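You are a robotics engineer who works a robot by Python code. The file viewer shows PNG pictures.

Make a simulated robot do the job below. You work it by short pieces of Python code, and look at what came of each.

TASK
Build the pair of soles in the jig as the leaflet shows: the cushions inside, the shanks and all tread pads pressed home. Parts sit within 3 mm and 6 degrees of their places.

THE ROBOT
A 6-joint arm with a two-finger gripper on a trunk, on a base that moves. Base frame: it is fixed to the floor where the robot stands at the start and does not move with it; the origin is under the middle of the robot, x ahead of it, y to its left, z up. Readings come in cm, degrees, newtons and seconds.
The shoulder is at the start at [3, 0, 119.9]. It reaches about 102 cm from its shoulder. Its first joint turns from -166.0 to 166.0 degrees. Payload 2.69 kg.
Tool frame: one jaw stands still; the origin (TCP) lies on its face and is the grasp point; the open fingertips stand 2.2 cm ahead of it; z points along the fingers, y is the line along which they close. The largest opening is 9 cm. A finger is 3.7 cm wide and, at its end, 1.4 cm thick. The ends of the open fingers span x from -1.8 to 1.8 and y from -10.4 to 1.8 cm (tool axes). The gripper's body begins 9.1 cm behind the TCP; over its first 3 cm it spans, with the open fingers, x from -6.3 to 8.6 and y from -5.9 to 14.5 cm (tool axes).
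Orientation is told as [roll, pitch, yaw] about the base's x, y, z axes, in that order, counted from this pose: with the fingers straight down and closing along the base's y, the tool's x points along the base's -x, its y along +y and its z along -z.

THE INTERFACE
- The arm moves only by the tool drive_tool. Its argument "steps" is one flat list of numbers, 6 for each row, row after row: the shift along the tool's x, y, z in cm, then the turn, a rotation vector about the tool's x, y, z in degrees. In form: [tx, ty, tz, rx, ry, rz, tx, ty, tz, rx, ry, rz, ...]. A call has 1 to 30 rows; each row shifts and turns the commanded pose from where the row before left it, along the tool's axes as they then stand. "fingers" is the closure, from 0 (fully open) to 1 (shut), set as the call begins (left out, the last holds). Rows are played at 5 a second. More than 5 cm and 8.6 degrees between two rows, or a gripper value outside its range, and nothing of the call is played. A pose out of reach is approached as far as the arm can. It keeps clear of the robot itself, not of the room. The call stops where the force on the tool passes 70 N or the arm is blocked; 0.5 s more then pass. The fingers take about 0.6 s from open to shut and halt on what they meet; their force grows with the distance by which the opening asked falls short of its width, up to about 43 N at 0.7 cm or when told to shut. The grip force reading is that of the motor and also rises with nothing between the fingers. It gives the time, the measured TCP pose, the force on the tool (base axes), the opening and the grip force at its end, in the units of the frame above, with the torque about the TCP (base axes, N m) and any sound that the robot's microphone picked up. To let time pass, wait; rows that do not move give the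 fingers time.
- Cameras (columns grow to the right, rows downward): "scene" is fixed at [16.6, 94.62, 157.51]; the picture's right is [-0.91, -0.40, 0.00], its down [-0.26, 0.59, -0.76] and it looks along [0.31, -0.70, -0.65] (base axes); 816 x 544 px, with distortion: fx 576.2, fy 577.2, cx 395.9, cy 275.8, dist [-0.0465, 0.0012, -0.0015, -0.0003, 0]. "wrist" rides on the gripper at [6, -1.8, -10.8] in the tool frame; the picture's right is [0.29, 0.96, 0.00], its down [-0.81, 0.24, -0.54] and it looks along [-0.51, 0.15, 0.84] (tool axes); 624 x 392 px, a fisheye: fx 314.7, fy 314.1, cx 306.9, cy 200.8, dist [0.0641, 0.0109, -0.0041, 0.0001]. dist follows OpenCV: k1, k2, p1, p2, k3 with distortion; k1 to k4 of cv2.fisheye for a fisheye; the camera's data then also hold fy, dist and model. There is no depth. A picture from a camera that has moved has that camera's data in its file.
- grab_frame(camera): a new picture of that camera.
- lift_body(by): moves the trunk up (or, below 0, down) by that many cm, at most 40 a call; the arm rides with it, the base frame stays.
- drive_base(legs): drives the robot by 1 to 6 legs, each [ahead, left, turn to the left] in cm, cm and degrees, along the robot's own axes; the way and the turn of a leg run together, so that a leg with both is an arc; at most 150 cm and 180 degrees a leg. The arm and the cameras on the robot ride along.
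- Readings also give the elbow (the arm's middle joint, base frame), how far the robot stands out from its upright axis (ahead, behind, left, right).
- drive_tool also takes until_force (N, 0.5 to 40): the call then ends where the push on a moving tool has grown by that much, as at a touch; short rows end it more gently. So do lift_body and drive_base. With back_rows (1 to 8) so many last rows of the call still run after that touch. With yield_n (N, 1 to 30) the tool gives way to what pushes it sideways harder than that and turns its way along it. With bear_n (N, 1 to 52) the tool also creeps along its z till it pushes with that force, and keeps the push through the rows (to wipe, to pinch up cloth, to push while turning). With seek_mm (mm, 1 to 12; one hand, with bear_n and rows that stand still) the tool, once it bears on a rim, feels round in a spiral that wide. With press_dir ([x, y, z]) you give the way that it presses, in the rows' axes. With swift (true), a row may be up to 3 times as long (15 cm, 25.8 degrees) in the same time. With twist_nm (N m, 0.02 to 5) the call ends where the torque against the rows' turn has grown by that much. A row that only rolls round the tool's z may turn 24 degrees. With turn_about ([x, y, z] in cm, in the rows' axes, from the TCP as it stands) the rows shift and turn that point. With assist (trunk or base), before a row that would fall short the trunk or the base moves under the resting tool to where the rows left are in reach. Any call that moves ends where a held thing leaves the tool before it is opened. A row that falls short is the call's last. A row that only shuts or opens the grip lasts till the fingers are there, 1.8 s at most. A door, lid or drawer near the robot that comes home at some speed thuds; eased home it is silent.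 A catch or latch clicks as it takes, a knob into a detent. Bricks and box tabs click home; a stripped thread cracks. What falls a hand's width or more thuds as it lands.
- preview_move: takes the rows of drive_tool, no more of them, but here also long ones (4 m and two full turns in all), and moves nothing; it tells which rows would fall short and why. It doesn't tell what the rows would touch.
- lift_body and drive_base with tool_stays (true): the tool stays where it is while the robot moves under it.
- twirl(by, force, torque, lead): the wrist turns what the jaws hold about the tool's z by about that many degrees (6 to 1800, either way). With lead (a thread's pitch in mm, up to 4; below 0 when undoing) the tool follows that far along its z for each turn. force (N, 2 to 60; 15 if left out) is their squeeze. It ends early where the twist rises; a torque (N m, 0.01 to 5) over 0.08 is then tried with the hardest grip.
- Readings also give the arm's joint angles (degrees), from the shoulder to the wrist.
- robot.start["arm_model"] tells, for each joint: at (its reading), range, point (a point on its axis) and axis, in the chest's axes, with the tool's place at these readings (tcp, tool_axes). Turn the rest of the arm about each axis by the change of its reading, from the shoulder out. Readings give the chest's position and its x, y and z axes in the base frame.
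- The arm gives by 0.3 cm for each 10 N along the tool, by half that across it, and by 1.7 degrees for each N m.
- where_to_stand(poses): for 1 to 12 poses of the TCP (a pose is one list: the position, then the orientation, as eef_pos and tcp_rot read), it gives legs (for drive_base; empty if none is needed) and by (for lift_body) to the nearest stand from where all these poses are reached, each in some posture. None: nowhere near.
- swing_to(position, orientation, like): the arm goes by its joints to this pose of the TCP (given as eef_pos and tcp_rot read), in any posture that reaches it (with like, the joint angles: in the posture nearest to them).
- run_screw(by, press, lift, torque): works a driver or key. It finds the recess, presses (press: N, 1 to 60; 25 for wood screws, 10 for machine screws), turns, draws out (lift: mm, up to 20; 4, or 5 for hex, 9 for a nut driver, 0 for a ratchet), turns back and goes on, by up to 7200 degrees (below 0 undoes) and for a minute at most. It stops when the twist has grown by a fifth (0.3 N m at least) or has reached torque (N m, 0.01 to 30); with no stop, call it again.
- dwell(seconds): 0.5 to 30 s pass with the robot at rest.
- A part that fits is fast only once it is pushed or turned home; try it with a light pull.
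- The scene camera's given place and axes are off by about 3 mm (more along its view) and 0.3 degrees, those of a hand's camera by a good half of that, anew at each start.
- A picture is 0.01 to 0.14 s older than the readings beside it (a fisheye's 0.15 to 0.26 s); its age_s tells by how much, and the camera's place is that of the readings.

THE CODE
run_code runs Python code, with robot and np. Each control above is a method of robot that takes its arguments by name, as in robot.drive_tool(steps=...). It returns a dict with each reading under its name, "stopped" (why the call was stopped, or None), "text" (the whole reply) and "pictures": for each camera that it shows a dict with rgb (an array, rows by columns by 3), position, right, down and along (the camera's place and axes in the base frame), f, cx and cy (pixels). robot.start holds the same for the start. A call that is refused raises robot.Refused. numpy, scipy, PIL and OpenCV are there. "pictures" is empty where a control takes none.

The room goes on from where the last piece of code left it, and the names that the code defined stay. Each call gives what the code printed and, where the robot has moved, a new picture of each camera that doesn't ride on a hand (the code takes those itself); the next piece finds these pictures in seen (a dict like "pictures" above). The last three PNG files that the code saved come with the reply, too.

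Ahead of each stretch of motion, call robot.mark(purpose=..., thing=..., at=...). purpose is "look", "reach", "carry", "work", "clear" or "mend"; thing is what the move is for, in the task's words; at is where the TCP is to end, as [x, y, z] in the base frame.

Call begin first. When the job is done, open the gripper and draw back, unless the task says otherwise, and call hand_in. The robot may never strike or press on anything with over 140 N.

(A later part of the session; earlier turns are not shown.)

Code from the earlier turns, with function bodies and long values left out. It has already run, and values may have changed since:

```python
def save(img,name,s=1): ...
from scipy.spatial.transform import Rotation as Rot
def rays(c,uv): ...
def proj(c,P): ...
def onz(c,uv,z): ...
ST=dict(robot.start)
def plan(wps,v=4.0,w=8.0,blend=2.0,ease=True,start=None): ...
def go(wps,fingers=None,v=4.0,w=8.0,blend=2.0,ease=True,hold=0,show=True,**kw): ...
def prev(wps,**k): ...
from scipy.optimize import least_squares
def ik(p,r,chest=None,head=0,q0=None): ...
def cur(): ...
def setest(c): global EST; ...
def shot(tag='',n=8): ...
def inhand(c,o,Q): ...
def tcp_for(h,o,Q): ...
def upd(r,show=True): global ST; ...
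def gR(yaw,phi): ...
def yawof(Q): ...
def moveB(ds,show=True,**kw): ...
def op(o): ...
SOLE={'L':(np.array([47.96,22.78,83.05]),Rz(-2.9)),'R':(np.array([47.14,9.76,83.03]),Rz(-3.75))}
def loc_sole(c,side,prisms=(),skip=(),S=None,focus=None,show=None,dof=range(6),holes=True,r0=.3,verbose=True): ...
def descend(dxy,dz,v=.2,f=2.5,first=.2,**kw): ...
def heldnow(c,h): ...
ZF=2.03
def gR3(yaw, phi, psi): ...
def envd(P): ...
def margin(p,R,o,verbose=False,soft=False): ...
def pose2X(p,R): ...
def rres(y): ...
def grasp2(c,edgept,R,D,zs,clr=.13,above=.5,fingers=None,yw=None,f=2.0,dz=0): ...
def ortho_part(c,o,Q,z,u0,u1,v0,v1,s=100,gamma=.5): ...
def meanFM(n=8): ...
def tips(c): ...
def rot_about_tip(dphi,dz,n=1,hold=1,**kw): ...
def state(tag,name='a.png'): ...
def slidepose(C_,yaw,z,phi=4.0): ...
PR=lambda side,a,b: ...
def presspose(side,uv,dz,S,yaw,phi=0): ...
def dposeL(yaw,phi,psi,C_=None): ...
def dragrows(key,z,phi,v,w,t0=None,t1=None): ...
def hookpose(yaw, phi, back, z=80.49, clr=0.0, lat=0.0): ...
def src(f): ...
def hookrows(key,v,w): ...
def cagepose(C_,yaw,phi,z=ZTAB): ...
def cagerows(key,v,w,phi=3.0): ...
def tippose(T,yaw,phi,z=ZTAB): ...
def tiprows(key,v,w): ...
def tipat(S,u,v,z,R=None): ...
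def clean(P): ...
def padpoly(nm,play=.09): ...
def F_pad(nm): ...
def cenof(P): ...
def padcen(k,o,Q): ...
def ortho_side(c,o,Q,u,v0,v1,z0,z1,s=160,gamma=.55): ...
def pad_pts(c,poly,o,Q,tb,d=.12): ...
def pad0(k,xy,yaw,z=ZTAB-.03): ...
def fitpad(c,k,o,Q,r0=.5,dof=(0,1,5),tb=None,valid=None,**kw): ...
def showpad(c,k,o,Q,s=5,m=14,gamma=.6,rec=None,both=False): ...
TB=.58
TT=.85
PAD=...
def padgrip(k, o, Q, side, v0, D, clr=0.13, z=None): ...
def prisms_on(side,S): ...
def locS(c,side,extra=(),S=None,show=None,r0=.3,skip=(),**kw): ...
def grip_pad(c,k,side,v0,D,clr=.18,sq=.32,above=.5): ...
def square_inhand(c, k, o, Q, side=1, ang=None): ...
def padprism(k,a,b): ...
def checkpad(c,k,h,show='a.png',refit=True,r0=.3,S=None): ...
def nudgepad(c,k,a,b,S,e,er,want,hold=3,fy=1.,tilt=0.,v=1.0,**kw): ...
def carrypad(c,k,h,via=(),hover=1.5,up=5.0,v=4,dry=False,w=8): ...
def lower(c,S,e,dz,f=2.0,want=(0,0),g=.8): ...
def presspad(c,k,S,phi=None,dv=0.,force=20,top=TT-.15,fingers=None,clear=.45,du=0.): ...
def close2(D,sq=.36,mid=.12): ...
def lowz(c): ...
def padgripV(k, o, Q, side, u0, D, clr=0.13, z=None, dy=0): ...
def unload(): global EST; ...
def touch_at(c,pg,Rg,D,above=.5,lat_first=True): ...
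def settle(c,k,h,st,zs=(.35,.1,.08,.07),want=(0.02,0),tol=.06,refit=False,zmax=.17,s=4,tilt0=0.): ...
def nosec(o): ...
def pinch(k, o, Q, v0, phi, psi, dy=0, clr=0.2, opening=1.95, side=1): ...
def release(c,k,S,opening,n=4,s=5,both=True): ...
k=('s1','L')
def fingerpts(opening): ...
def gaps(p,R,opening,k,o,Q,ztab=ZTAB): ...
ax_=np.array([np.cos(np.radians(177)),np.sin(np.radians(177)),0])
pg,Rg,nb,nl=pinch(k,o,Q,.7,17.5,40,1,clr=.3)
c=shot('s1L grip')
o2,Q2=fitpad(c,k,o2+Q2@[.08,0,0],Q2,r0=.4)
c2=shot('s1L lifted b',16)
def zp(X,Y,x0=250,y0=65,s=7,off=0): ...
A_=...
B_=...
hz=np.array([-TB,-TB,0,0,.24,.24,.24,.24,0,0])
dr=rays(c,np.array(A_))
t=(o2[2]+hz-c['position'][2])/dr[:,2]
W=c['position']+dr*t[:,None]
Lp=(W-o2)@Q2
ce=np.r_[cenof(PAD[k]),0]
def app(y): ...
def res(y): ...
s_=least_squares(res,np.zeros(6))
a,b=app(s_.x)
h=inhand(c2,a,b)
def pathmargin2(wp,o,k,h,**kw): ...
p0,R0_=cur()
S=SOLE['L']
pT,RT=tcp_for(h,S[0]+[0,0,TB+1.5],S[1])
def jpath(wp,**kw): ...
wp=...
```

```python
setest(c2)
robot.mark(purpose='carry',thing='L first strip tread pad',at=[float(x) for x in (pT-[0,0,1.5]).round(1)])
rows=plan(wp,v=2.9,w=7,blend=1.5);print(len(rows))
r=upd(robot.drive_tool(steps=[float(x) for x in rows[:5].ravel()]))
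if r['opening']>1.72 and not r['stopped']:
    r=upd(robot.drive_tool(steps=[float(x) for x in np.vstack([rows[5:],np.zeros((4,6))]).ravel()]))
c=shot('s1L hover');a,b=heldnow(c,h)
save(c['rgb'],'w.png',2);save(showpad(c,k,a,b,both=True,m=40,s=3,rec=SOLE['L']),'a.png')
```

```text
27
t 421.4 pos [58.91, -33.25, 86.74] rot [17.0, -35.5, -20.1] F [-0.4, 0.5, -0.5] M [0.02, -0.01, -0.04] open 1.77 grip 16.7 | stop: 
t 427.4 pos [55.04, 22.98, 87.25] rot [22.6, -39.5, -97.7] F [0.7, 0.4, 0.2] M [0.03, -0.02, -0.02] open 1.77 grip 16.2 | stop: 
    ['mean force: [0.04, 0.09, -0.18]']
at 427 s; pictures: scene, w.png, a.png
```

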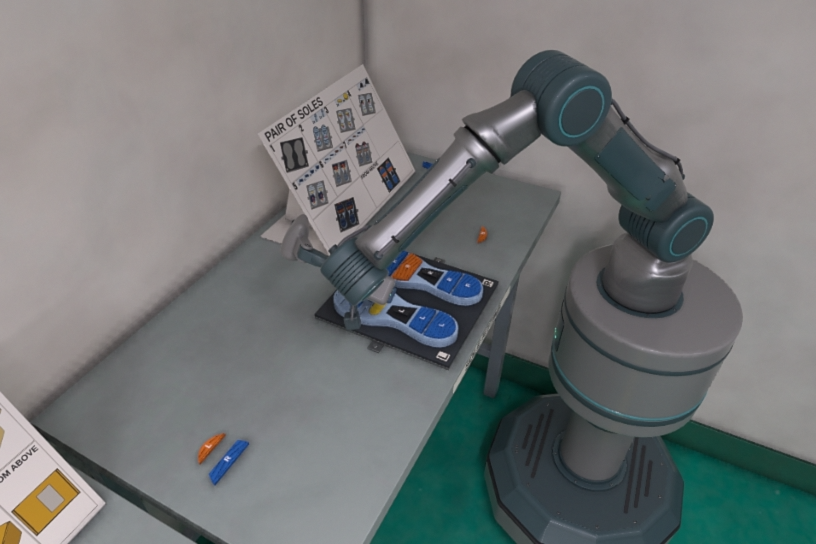

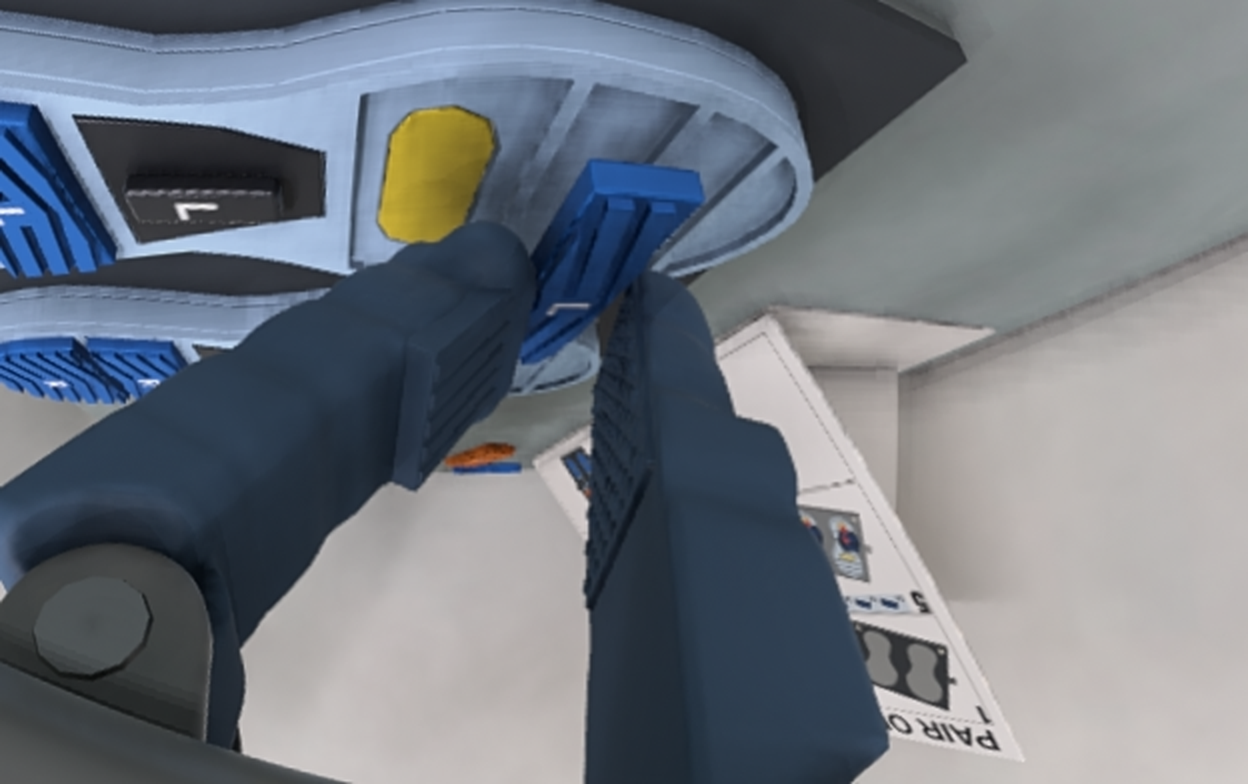

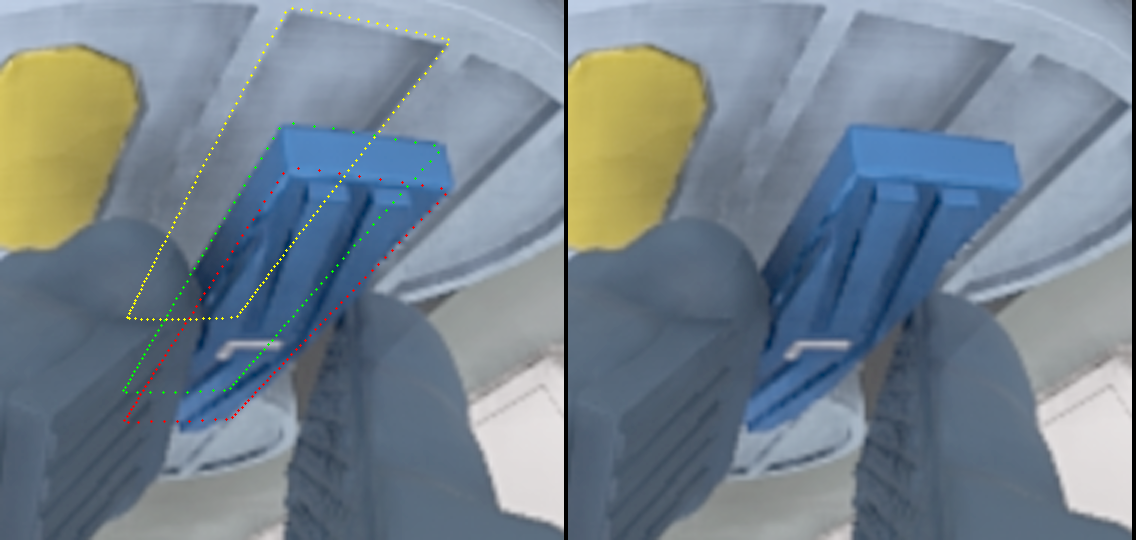

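```python
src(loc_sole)
a,b,S,e,er=checkpad(c,k,h,show='a.png',refit=False)
print(c['position'],pose2X(c['p'],c['R']))
```

```text
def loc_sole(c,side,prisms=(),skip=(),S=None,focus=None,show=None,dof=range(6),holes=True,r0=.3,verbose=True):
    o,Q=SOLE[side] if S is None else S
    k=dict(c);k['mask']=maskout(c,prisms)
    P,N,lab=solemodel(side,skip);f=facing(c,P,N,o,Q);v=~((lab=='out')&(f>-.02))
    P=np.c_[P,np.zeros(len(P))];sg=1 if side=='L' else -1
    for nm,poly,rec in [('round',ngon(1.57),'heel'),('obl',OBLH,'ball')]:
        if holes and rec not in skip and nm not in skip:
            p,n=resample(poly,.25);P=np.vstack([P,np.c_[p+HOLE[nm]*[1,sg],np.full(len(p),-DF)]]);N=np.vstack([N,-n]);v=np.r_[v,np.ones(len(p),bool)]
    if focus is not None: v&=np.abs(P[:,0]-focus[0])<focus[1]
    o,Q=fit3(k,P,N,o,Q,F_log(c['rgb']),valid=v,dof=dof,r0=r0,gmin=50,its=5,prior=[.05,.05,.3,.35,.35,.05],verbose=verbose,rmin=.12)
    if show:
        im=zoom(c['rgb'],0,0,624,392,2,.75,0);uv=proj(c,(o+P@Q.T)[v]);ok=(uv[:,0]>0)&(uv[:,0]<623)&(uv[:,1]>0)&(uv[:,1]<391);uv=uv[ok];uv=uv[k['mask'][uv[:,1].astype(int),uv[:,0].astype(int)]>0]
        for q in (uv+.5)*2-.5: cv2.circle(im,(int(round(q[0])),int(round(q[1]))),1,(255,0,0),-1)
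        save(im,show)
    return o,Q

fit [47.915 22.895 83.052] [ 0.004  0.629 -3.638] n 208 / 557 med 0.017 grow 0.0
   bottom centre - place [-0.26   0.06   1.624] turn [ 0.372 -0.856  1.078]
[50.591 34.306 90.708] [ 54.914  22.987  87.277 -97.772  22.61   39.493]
at 427 s; pictures: a.png
```

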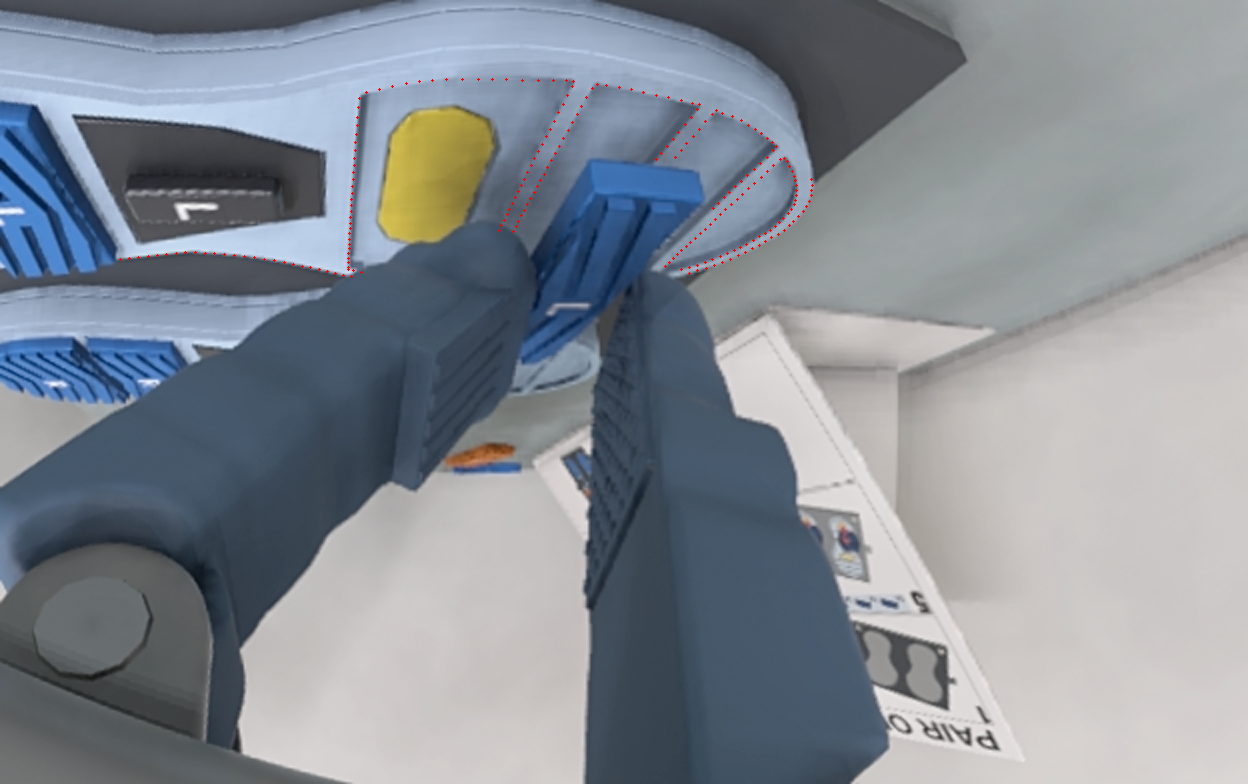

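```python
r=nudgepad(c,k,a,b,S,e,er,(0.0,0.0,.4),fy=1.,tilt=0.)
c=shot('s1L low',16);a,b,S,e,er=checkpad(c,k,h,show=None,refit=False,S=S)
save(showpad(c,k,a,b,both=True,m=22,rec=S,s=6),'a.png')
```

```text
t 428.4 pos [55.18, 22.97, 86.12] rot [22.6, -39.5, -98.9] F [-0.2, 0.7, 0.5] M [0.0, -0.01, 0.03] open 1.77 grip 17.1 | stop: 
    ['mean force: [-0.27, 0.16, -0.26]']
fit [47.883 23.09  83.062] [ 0.022  0.624 -3.536] n 174 / 557 med 0.018 grow 0.0
   bottom centre - place [-0.041 -0.124  0.453] turn [ 0.327 -0.761 -0.243]
at 428 s; pictures: scene, a.png
```

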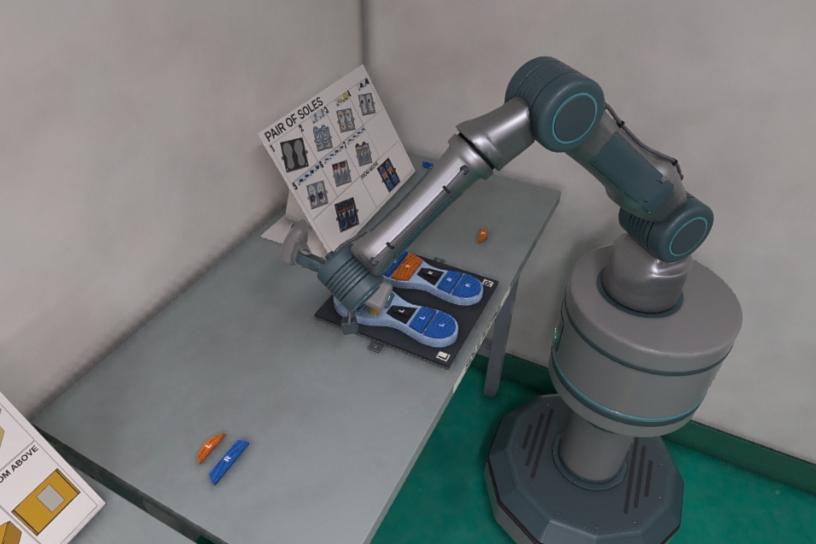

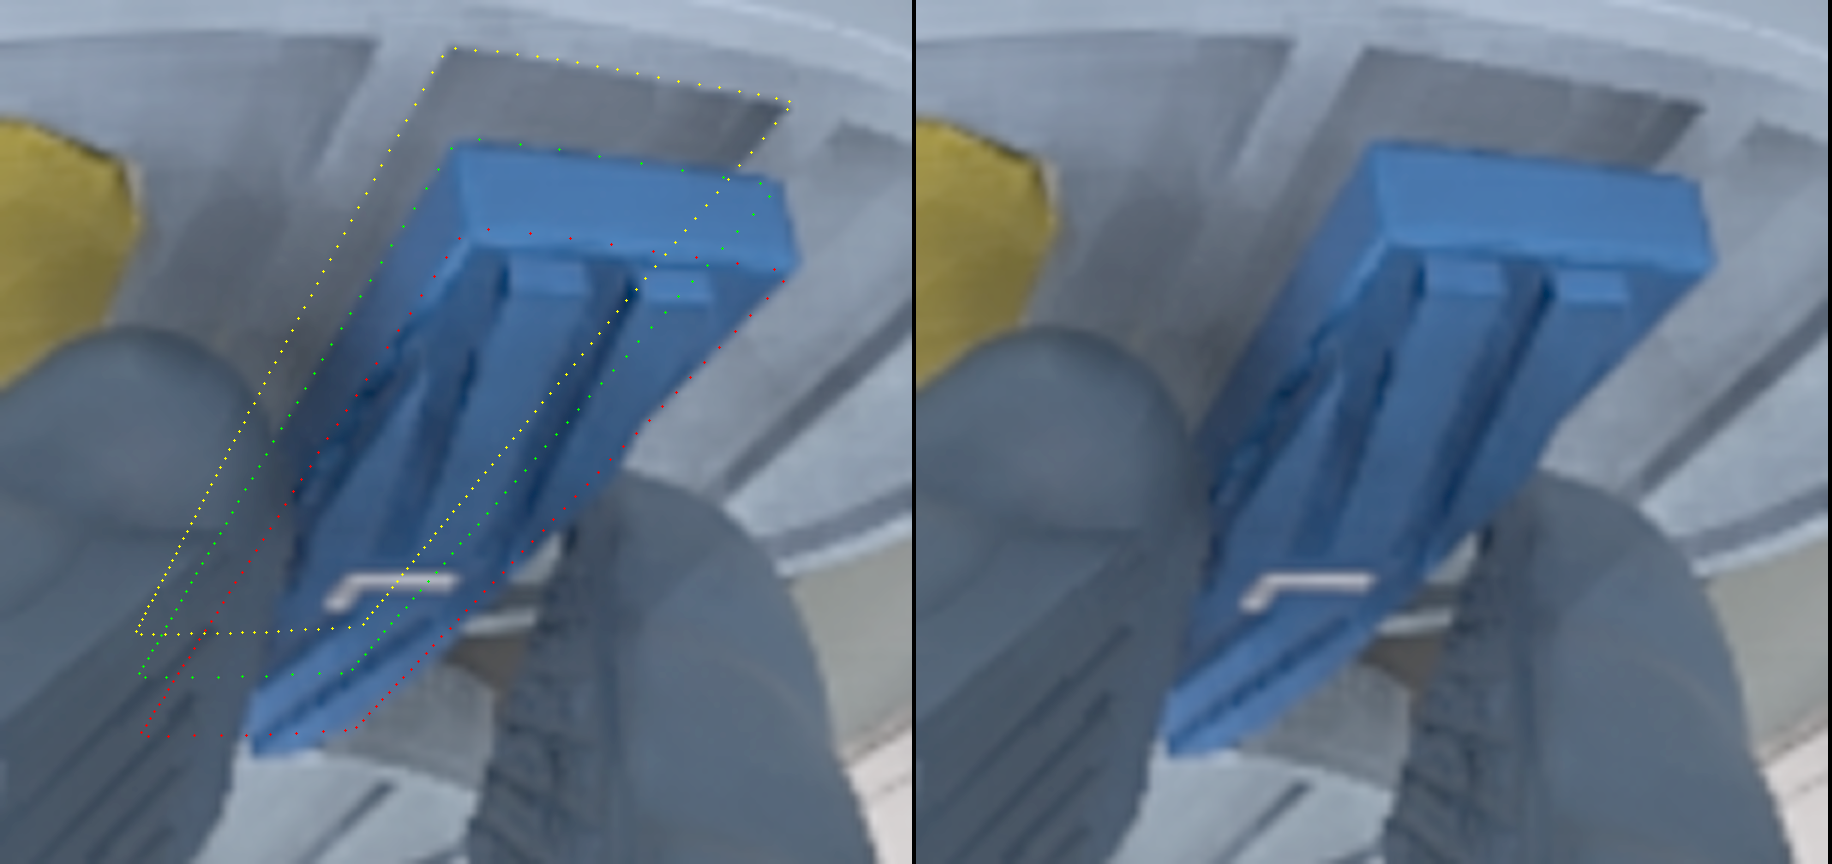

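```python
r=nudgepad(c,k,a,b,S,e,er,(-0.02,-0.03,.1),fy=0.,tilt=0.,v=.2)
c=shot('s1L low',16);a,b,S,e,er=checkpad(c,k,h,show=None,refit=False,S=S)
save(showpad(c,k,a,b,both=True,m=22,rec=S,s=6),'a.png')
```

```text
t 429.5 pos [55.18, 23.17, 85.61] rot [22.6, -39.5, -98.9] F [0.7, 0.5, 0.3] M [0.01, 0.0, 0.03] open 1.77 grip 16.6 | stop: 
    ['mean force: [-0.45, -0.41, -0.31]']
fit [47.889 23.19  82.993] [ 0.021  0.614 -3.538] n 148 / 557 med 0.021 grow 0.0
   bottom centre - place [-0.001 -0.107  0.121] turn [ 0.337 -0.773 -0.195]
at 430 s; pictures: scene, a.png
```

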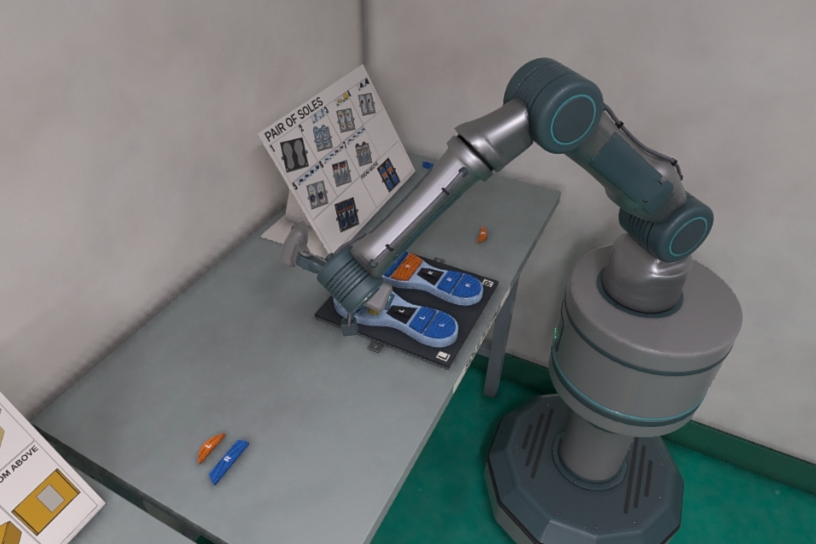

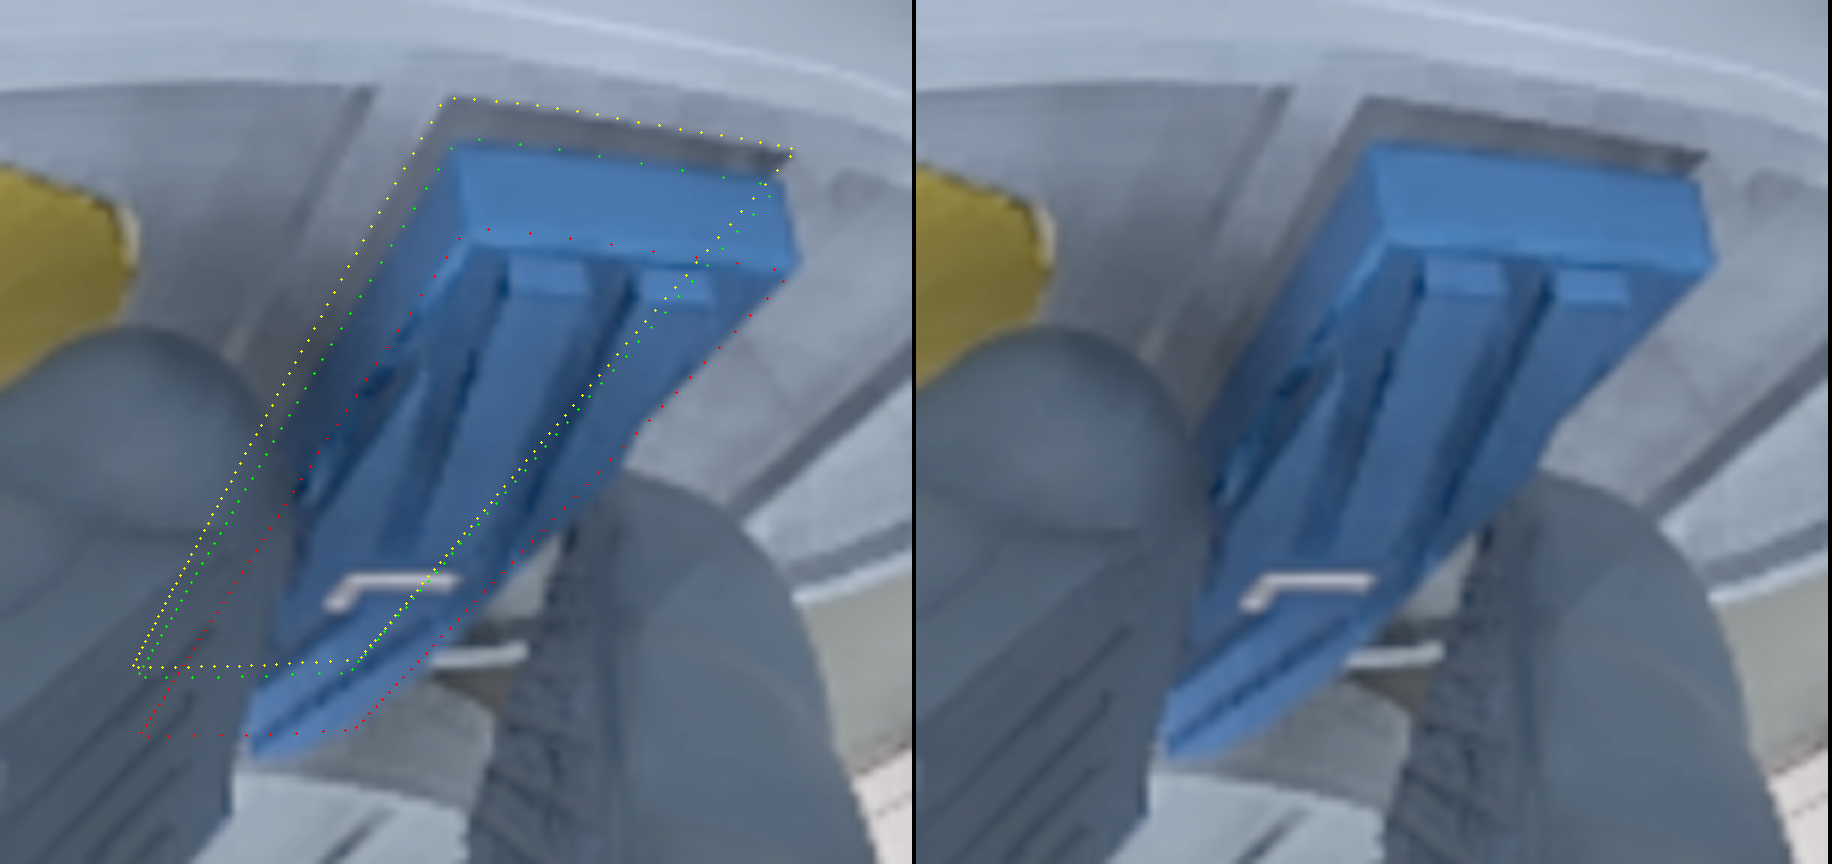

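```python
setest(c);d=S[1]@[-.02,.07,0]
r=descend(d[:2],.4,v=.08,f=1.5,first=.05)
c=shot('s1L touch',16);a,b,S,e,er=checkpad(c,k,h,show=None,refit=False,S=S)
save(showpad(c,k,a,b,both=True,m=22,rec=S,s=6),'a.png')
```

```text
t 431.1 pos [55.19, 23.17, 85.71] rot [22.7, -39.5, -99.0] F [-0.4, -0.4, 0.8] M [0.01, -0.02, 0.04] open 1.77 grip 16.6 | stop: stopped in row 6: the force on the tool changed by as much as was aske
fit [47.915 23.239 83.091] [-0.119  0.56  -3.19 ] n 133 / 557 med 0.019 grow 0.0
   bottom centre - place [ 0.064 -0.193 -0.078] turn [ 0.415 -0.803 -0.519]
at 431 s; pictures: scene, a.png
```

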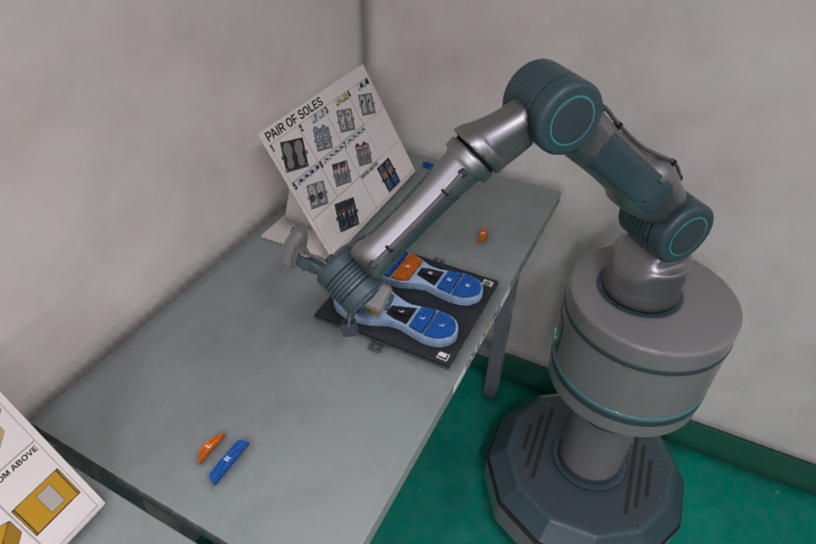

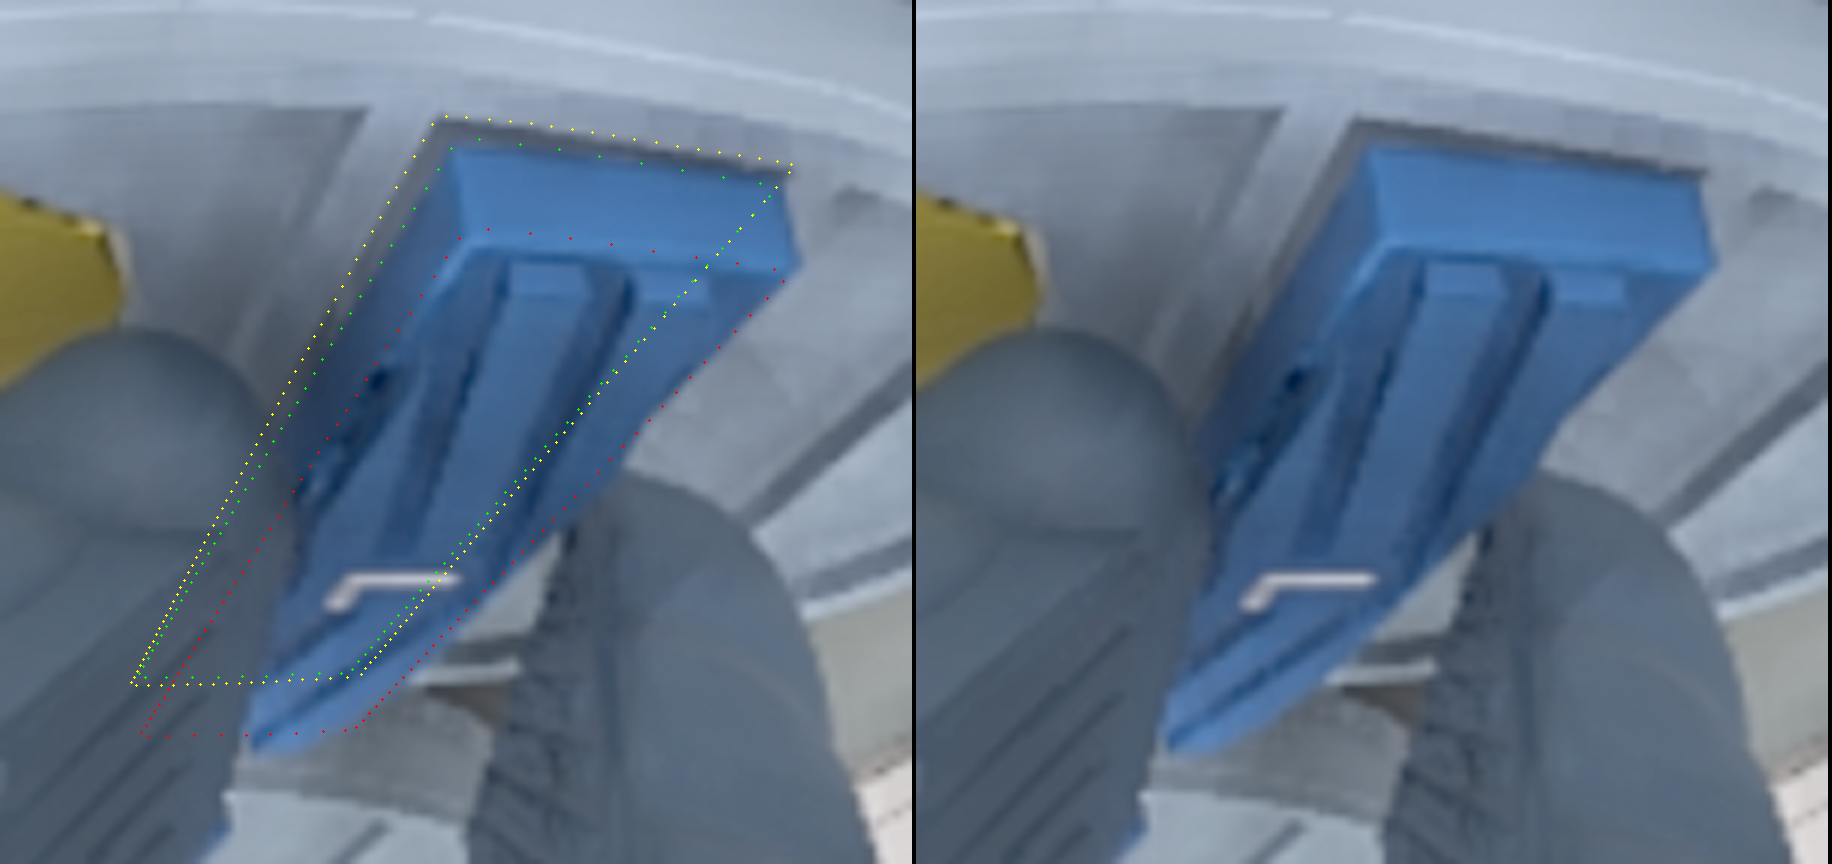

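```python
setest(c);d=S[1]@[-.08,.03,0]
r=moveB([(d[0],d[1],0.02),(0,0,-.05),(0,0,-.06),(0,0,0),(0,0,0),(0,0,0)])
c=shot('s1L touch2',16);a,b,S,e,er=checkpad(c,k,h,show=None,refit=False,S=S)
save(showpad(c,k,a,b,both=True,m=22,rec=S,s=6),'a.png')
```

```text
t 432.4 pos [55.14, 23.15, 85.47] rot [22.7, -39.6, -98.9] F [0.6, -0.8, 1.7] M [-0.06, -0.03, 0.03] open 1.77 grip 16.7 | stop: 
    ['mean force: [0.46, -1.2, 1.12]']
fit [47.853 23.223 83.006] [-0.109  0.541 -3.037] n 141 / 557 med 0.019 grow 0.0
   bottom centre - place [ 0.007 -0.172 -0.111] turn [ 0.332 -0.762 -0.664]
at 432 s; pictures: scene, a.png
```

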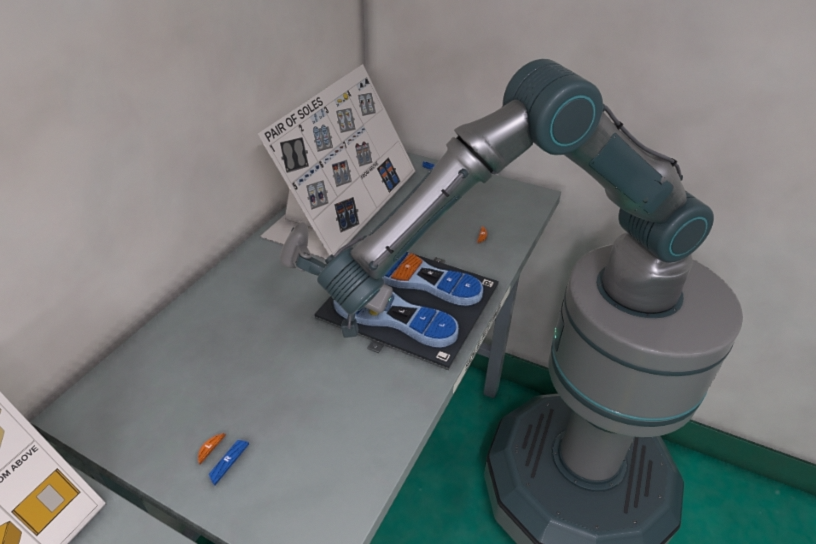

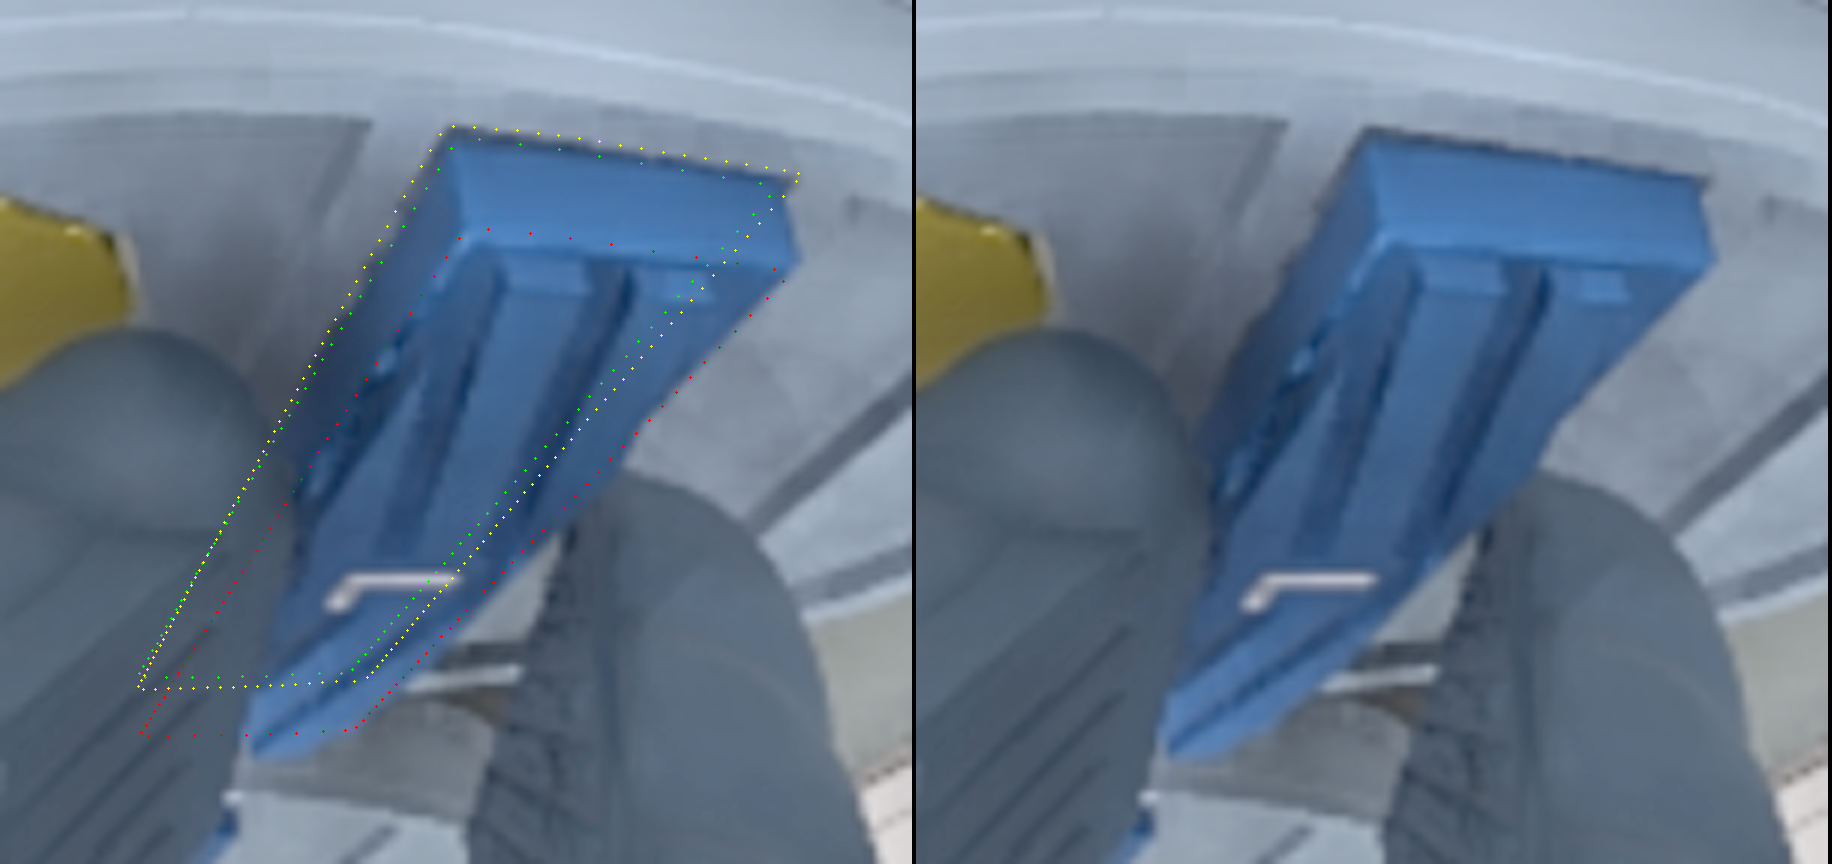

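```python
setest(c);d=S[1]@[0.0,.13,0]
r=moveB([(d[0]*.5,d[1]*.5,0.03),(d[0]*.5,d[1]*.5,0),(0,0,0),(0,0,0),(0,0,0)])
c=shot('s1L touch3',16);a,b,S,e,er=checkpad(c,k,h,show=None,refit=False,S=S)
save(showpad(c,k,a,b,both=True,m=22,rec=S,s=6),'a.png')
```

```text
t 433.5 pos [55.12, 23.2, 85.47] rot [22.7, -39.6, -99.0] F [1.8, -2.2, 1.8] M [-0.08, -0.05, 0.01] open 1.77 grip 16.0 | stop: 
    ['mean force: [1.01, -2.43, 2.17]']
fit [47.895 23.233 83.023] [-0.005  0.591 -3.013] n 135 / 557 med 0.019 grow 0.0
   bottom centre - place [-0.009 -0.125 -0.111] turn [ 0.276 -0.818 -0.741]
at 434 s; pictures: scene, a.png
```

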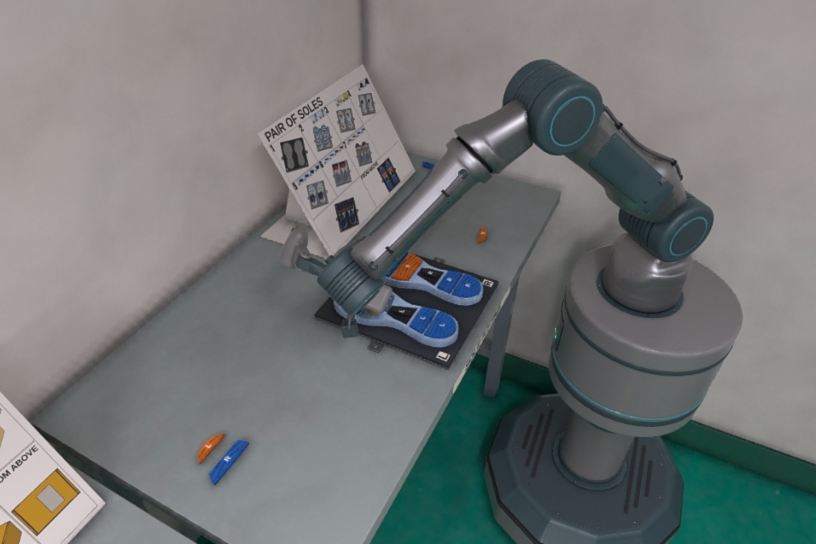

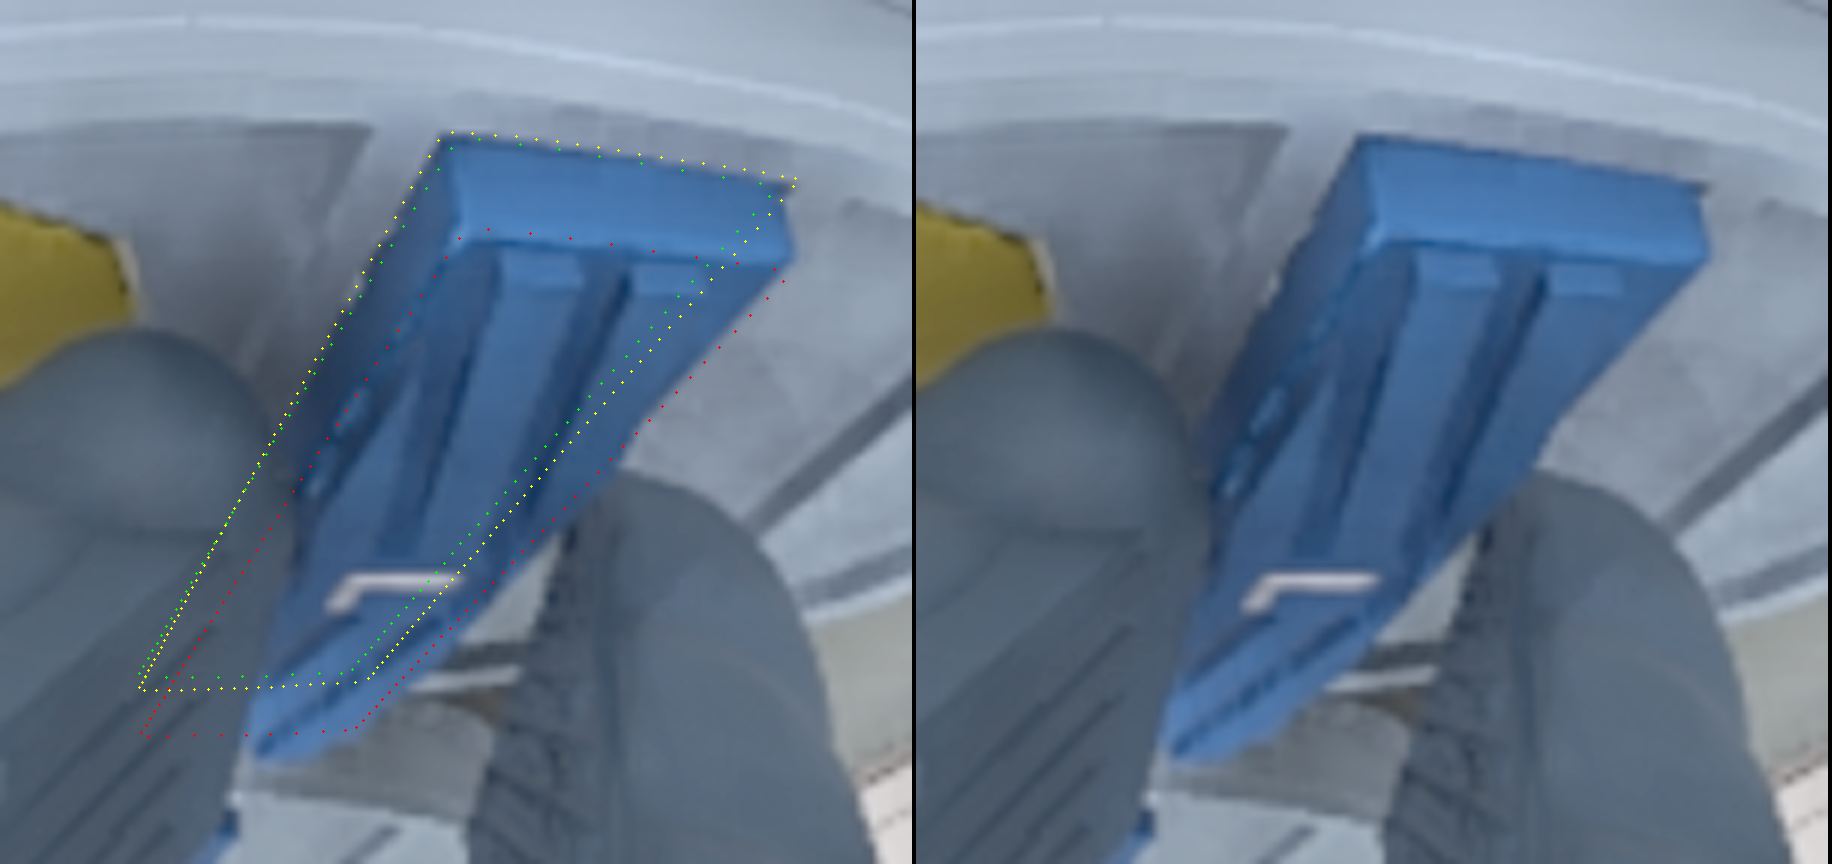

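```python
setest(c)
robot.mark(purpose='clear',thing='L first strip tread pad',at=[55.1,23.2,85.6])
r=moveB([(0,-.03,0),(0,0,0),(0,0,.05),(0,0,.05),(0,0,0),(0,0,0)],fingers=op(2.35))
c=shot('s1L released',16);S=locS(c,'L',padprism(k,S[0]+[0,0,TB-.15],S[1]),S=S)
o,Q=S[0]+S[1][:,2]*(TB-.15),S[1]
save(showpad(c,k,o,Q,both=True,m=22,rec=S,s=6),'a.png')
```

```text
t 435.3 pos [55.24, 23.32, 85.6] rot [22.6, -39.7, -99.0] F [-0.1, -0.7, -1.1] M [0.0, 0.03, -0.03] open 2.24 grip 0.1 | stop: 
    ['mean force: [-0.46, -0.18, -0.05]']
fit [47.886 23.223 82.998] [-0.064  0.597 -3.217] n 131 / 557 med 0.017 grow 0.0
at 435 s; pictures: scene, a.png
```

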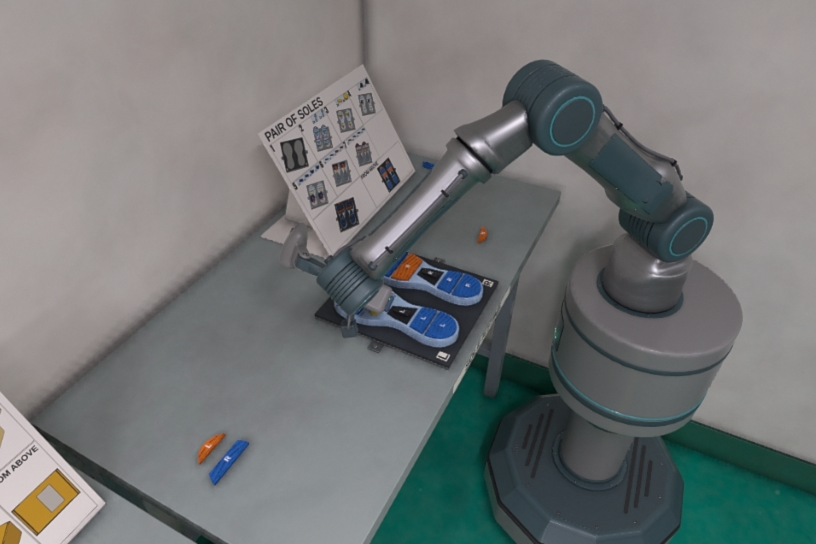

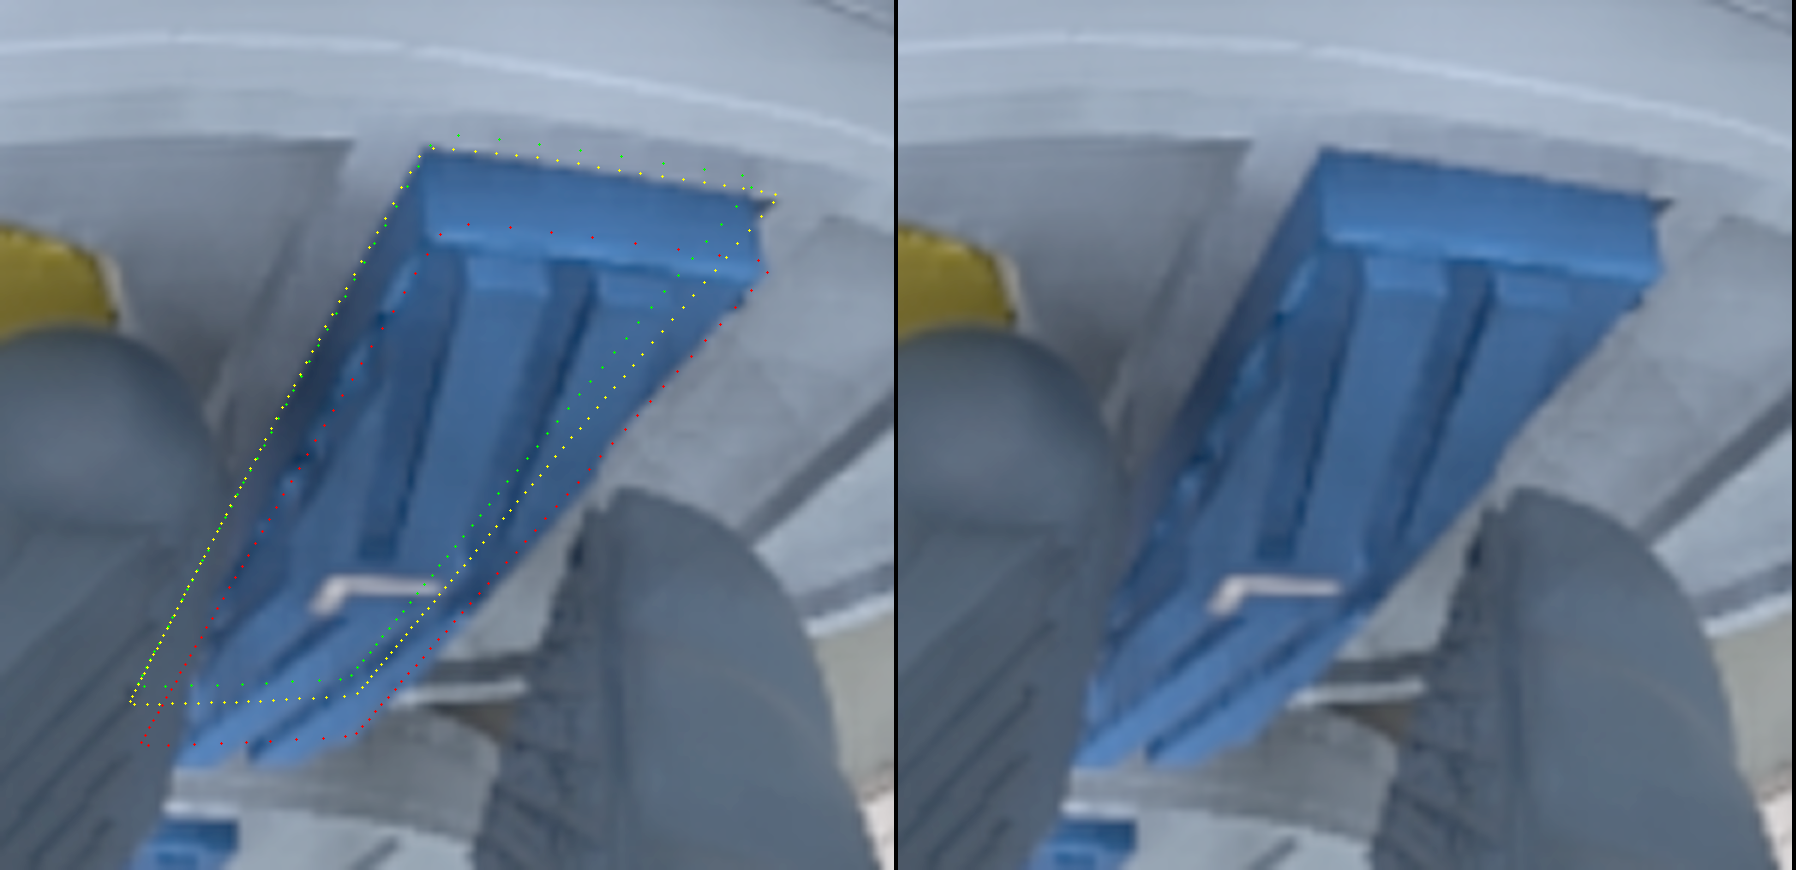

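```python
def fingerlow(wp,o,**kw):
    rows=plan(wp,**kw);pp,RR=cur();F,N=fingerpts(o);out=[]
    for w_ in rows:
        pp=pp+RR@w_[:3];RR=RR@Rot.from_rotvec(w_[3:],degrees=True).as_matrix()
        out.append(((pp+F@RR.T)[:,2].min(),(pp+N@RR.T)[:,2].min()))
    return np.round(np.array(out).T-83.03,2)
setest(c);p,R=cur();ce=cenof(PAD[k]);Rp=gR(-93,10)
tgt=S[0]+S[1]@[ce[0],ce[1]-.1,TT-.15+.75]-Rp@[0,.05,ZF]
wp=[(p+[0.05,0,1.2],R),(tgt+[0,0,.7],gR3(-95,14,14)),(tgt,Rp)]
print(fingerlow(wp,2.24,v=1.2,w=8,blend=.3));print(jpath(wp,v=1.2,w=8,blend=.3)[:,3:])
robot.mark(purpose='reach',thing='L first strip tread pad',at=[float(x) for x in tgt.round(1)])
r=go(wp,v=1.2,w=8,blend=.3,hold=3)
c=shot('s1L above',16);S=locS(c,'L',padprism(k,S[0]+[0,0,TB-.15],S[1]),S=SOLE['L'],r0=.4)
o,Q=S[0]+S[1][:,2]*(TB-.15),S[1];ce3=np.r_[ce,0]
o3,Q3=fitpad(c,k,o,Q,r0=.25,grow=True);print((S[1].T@(o3+Q3@ce3-o-Q@ce3)).round(2),yawof(Q.T@Q3))
save(showpad(c,k,o,Q,both=True,m=22,rec=S,s=5),'a.png')
```

```text
[[0.46 1.29 1.39 1.52 1.69 1.59 1.4  1.34]
 [0.08 0.93 1.12 1.34 1.58 1.55 1.42 1.38]]
[[-46.   43.5  87.9 -42.6  74.2 158.4   0. ]
 [-45.7  42.1  88.4 -41.7  73.5 157.6   0. ]
 [-43.8  38.3  92.  -37.6  66.7 155.9   0. ]
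 [-41.6  34.8  95.5 -32.9  60.  153.3   0. ]
 [-39.1  31.6  98.9 -27.4  53.3 149.4   0. ]
 [-36.2  29.3 101.8 -20.3  46.8 143.1   0. ]
 [-33.4  27.9 104.1 -12.1  41.5 135.1   0. ]
 [-32.4  27.5 104.8  -8.9  39.9 131.9   0. ]]
t 437.6 pos [54.29, 22.35, 86.37] rot [9.9, 0.0, -92.8] F [-0.2, -0.3, -0.5] M [0.02, 0.0, -0.03] open 2.24 grip 0.0 | stop: 
    ['mean force: [-0.15, -0.02, -0.38]']
fit [47.793 23.081 83.064] [-0.035  0.541 -2.996] n 157 / 557 med 0.022 grow 0.0
fit [54.524 22.278 83.431] [-0.032  0.542 -2.702] n 124 / 173 med 0.008 grow -0.008
[-0.03 -0.01 -0.  ] 0.2935913950609014
at 438 s; pictures: scene, a.png
```

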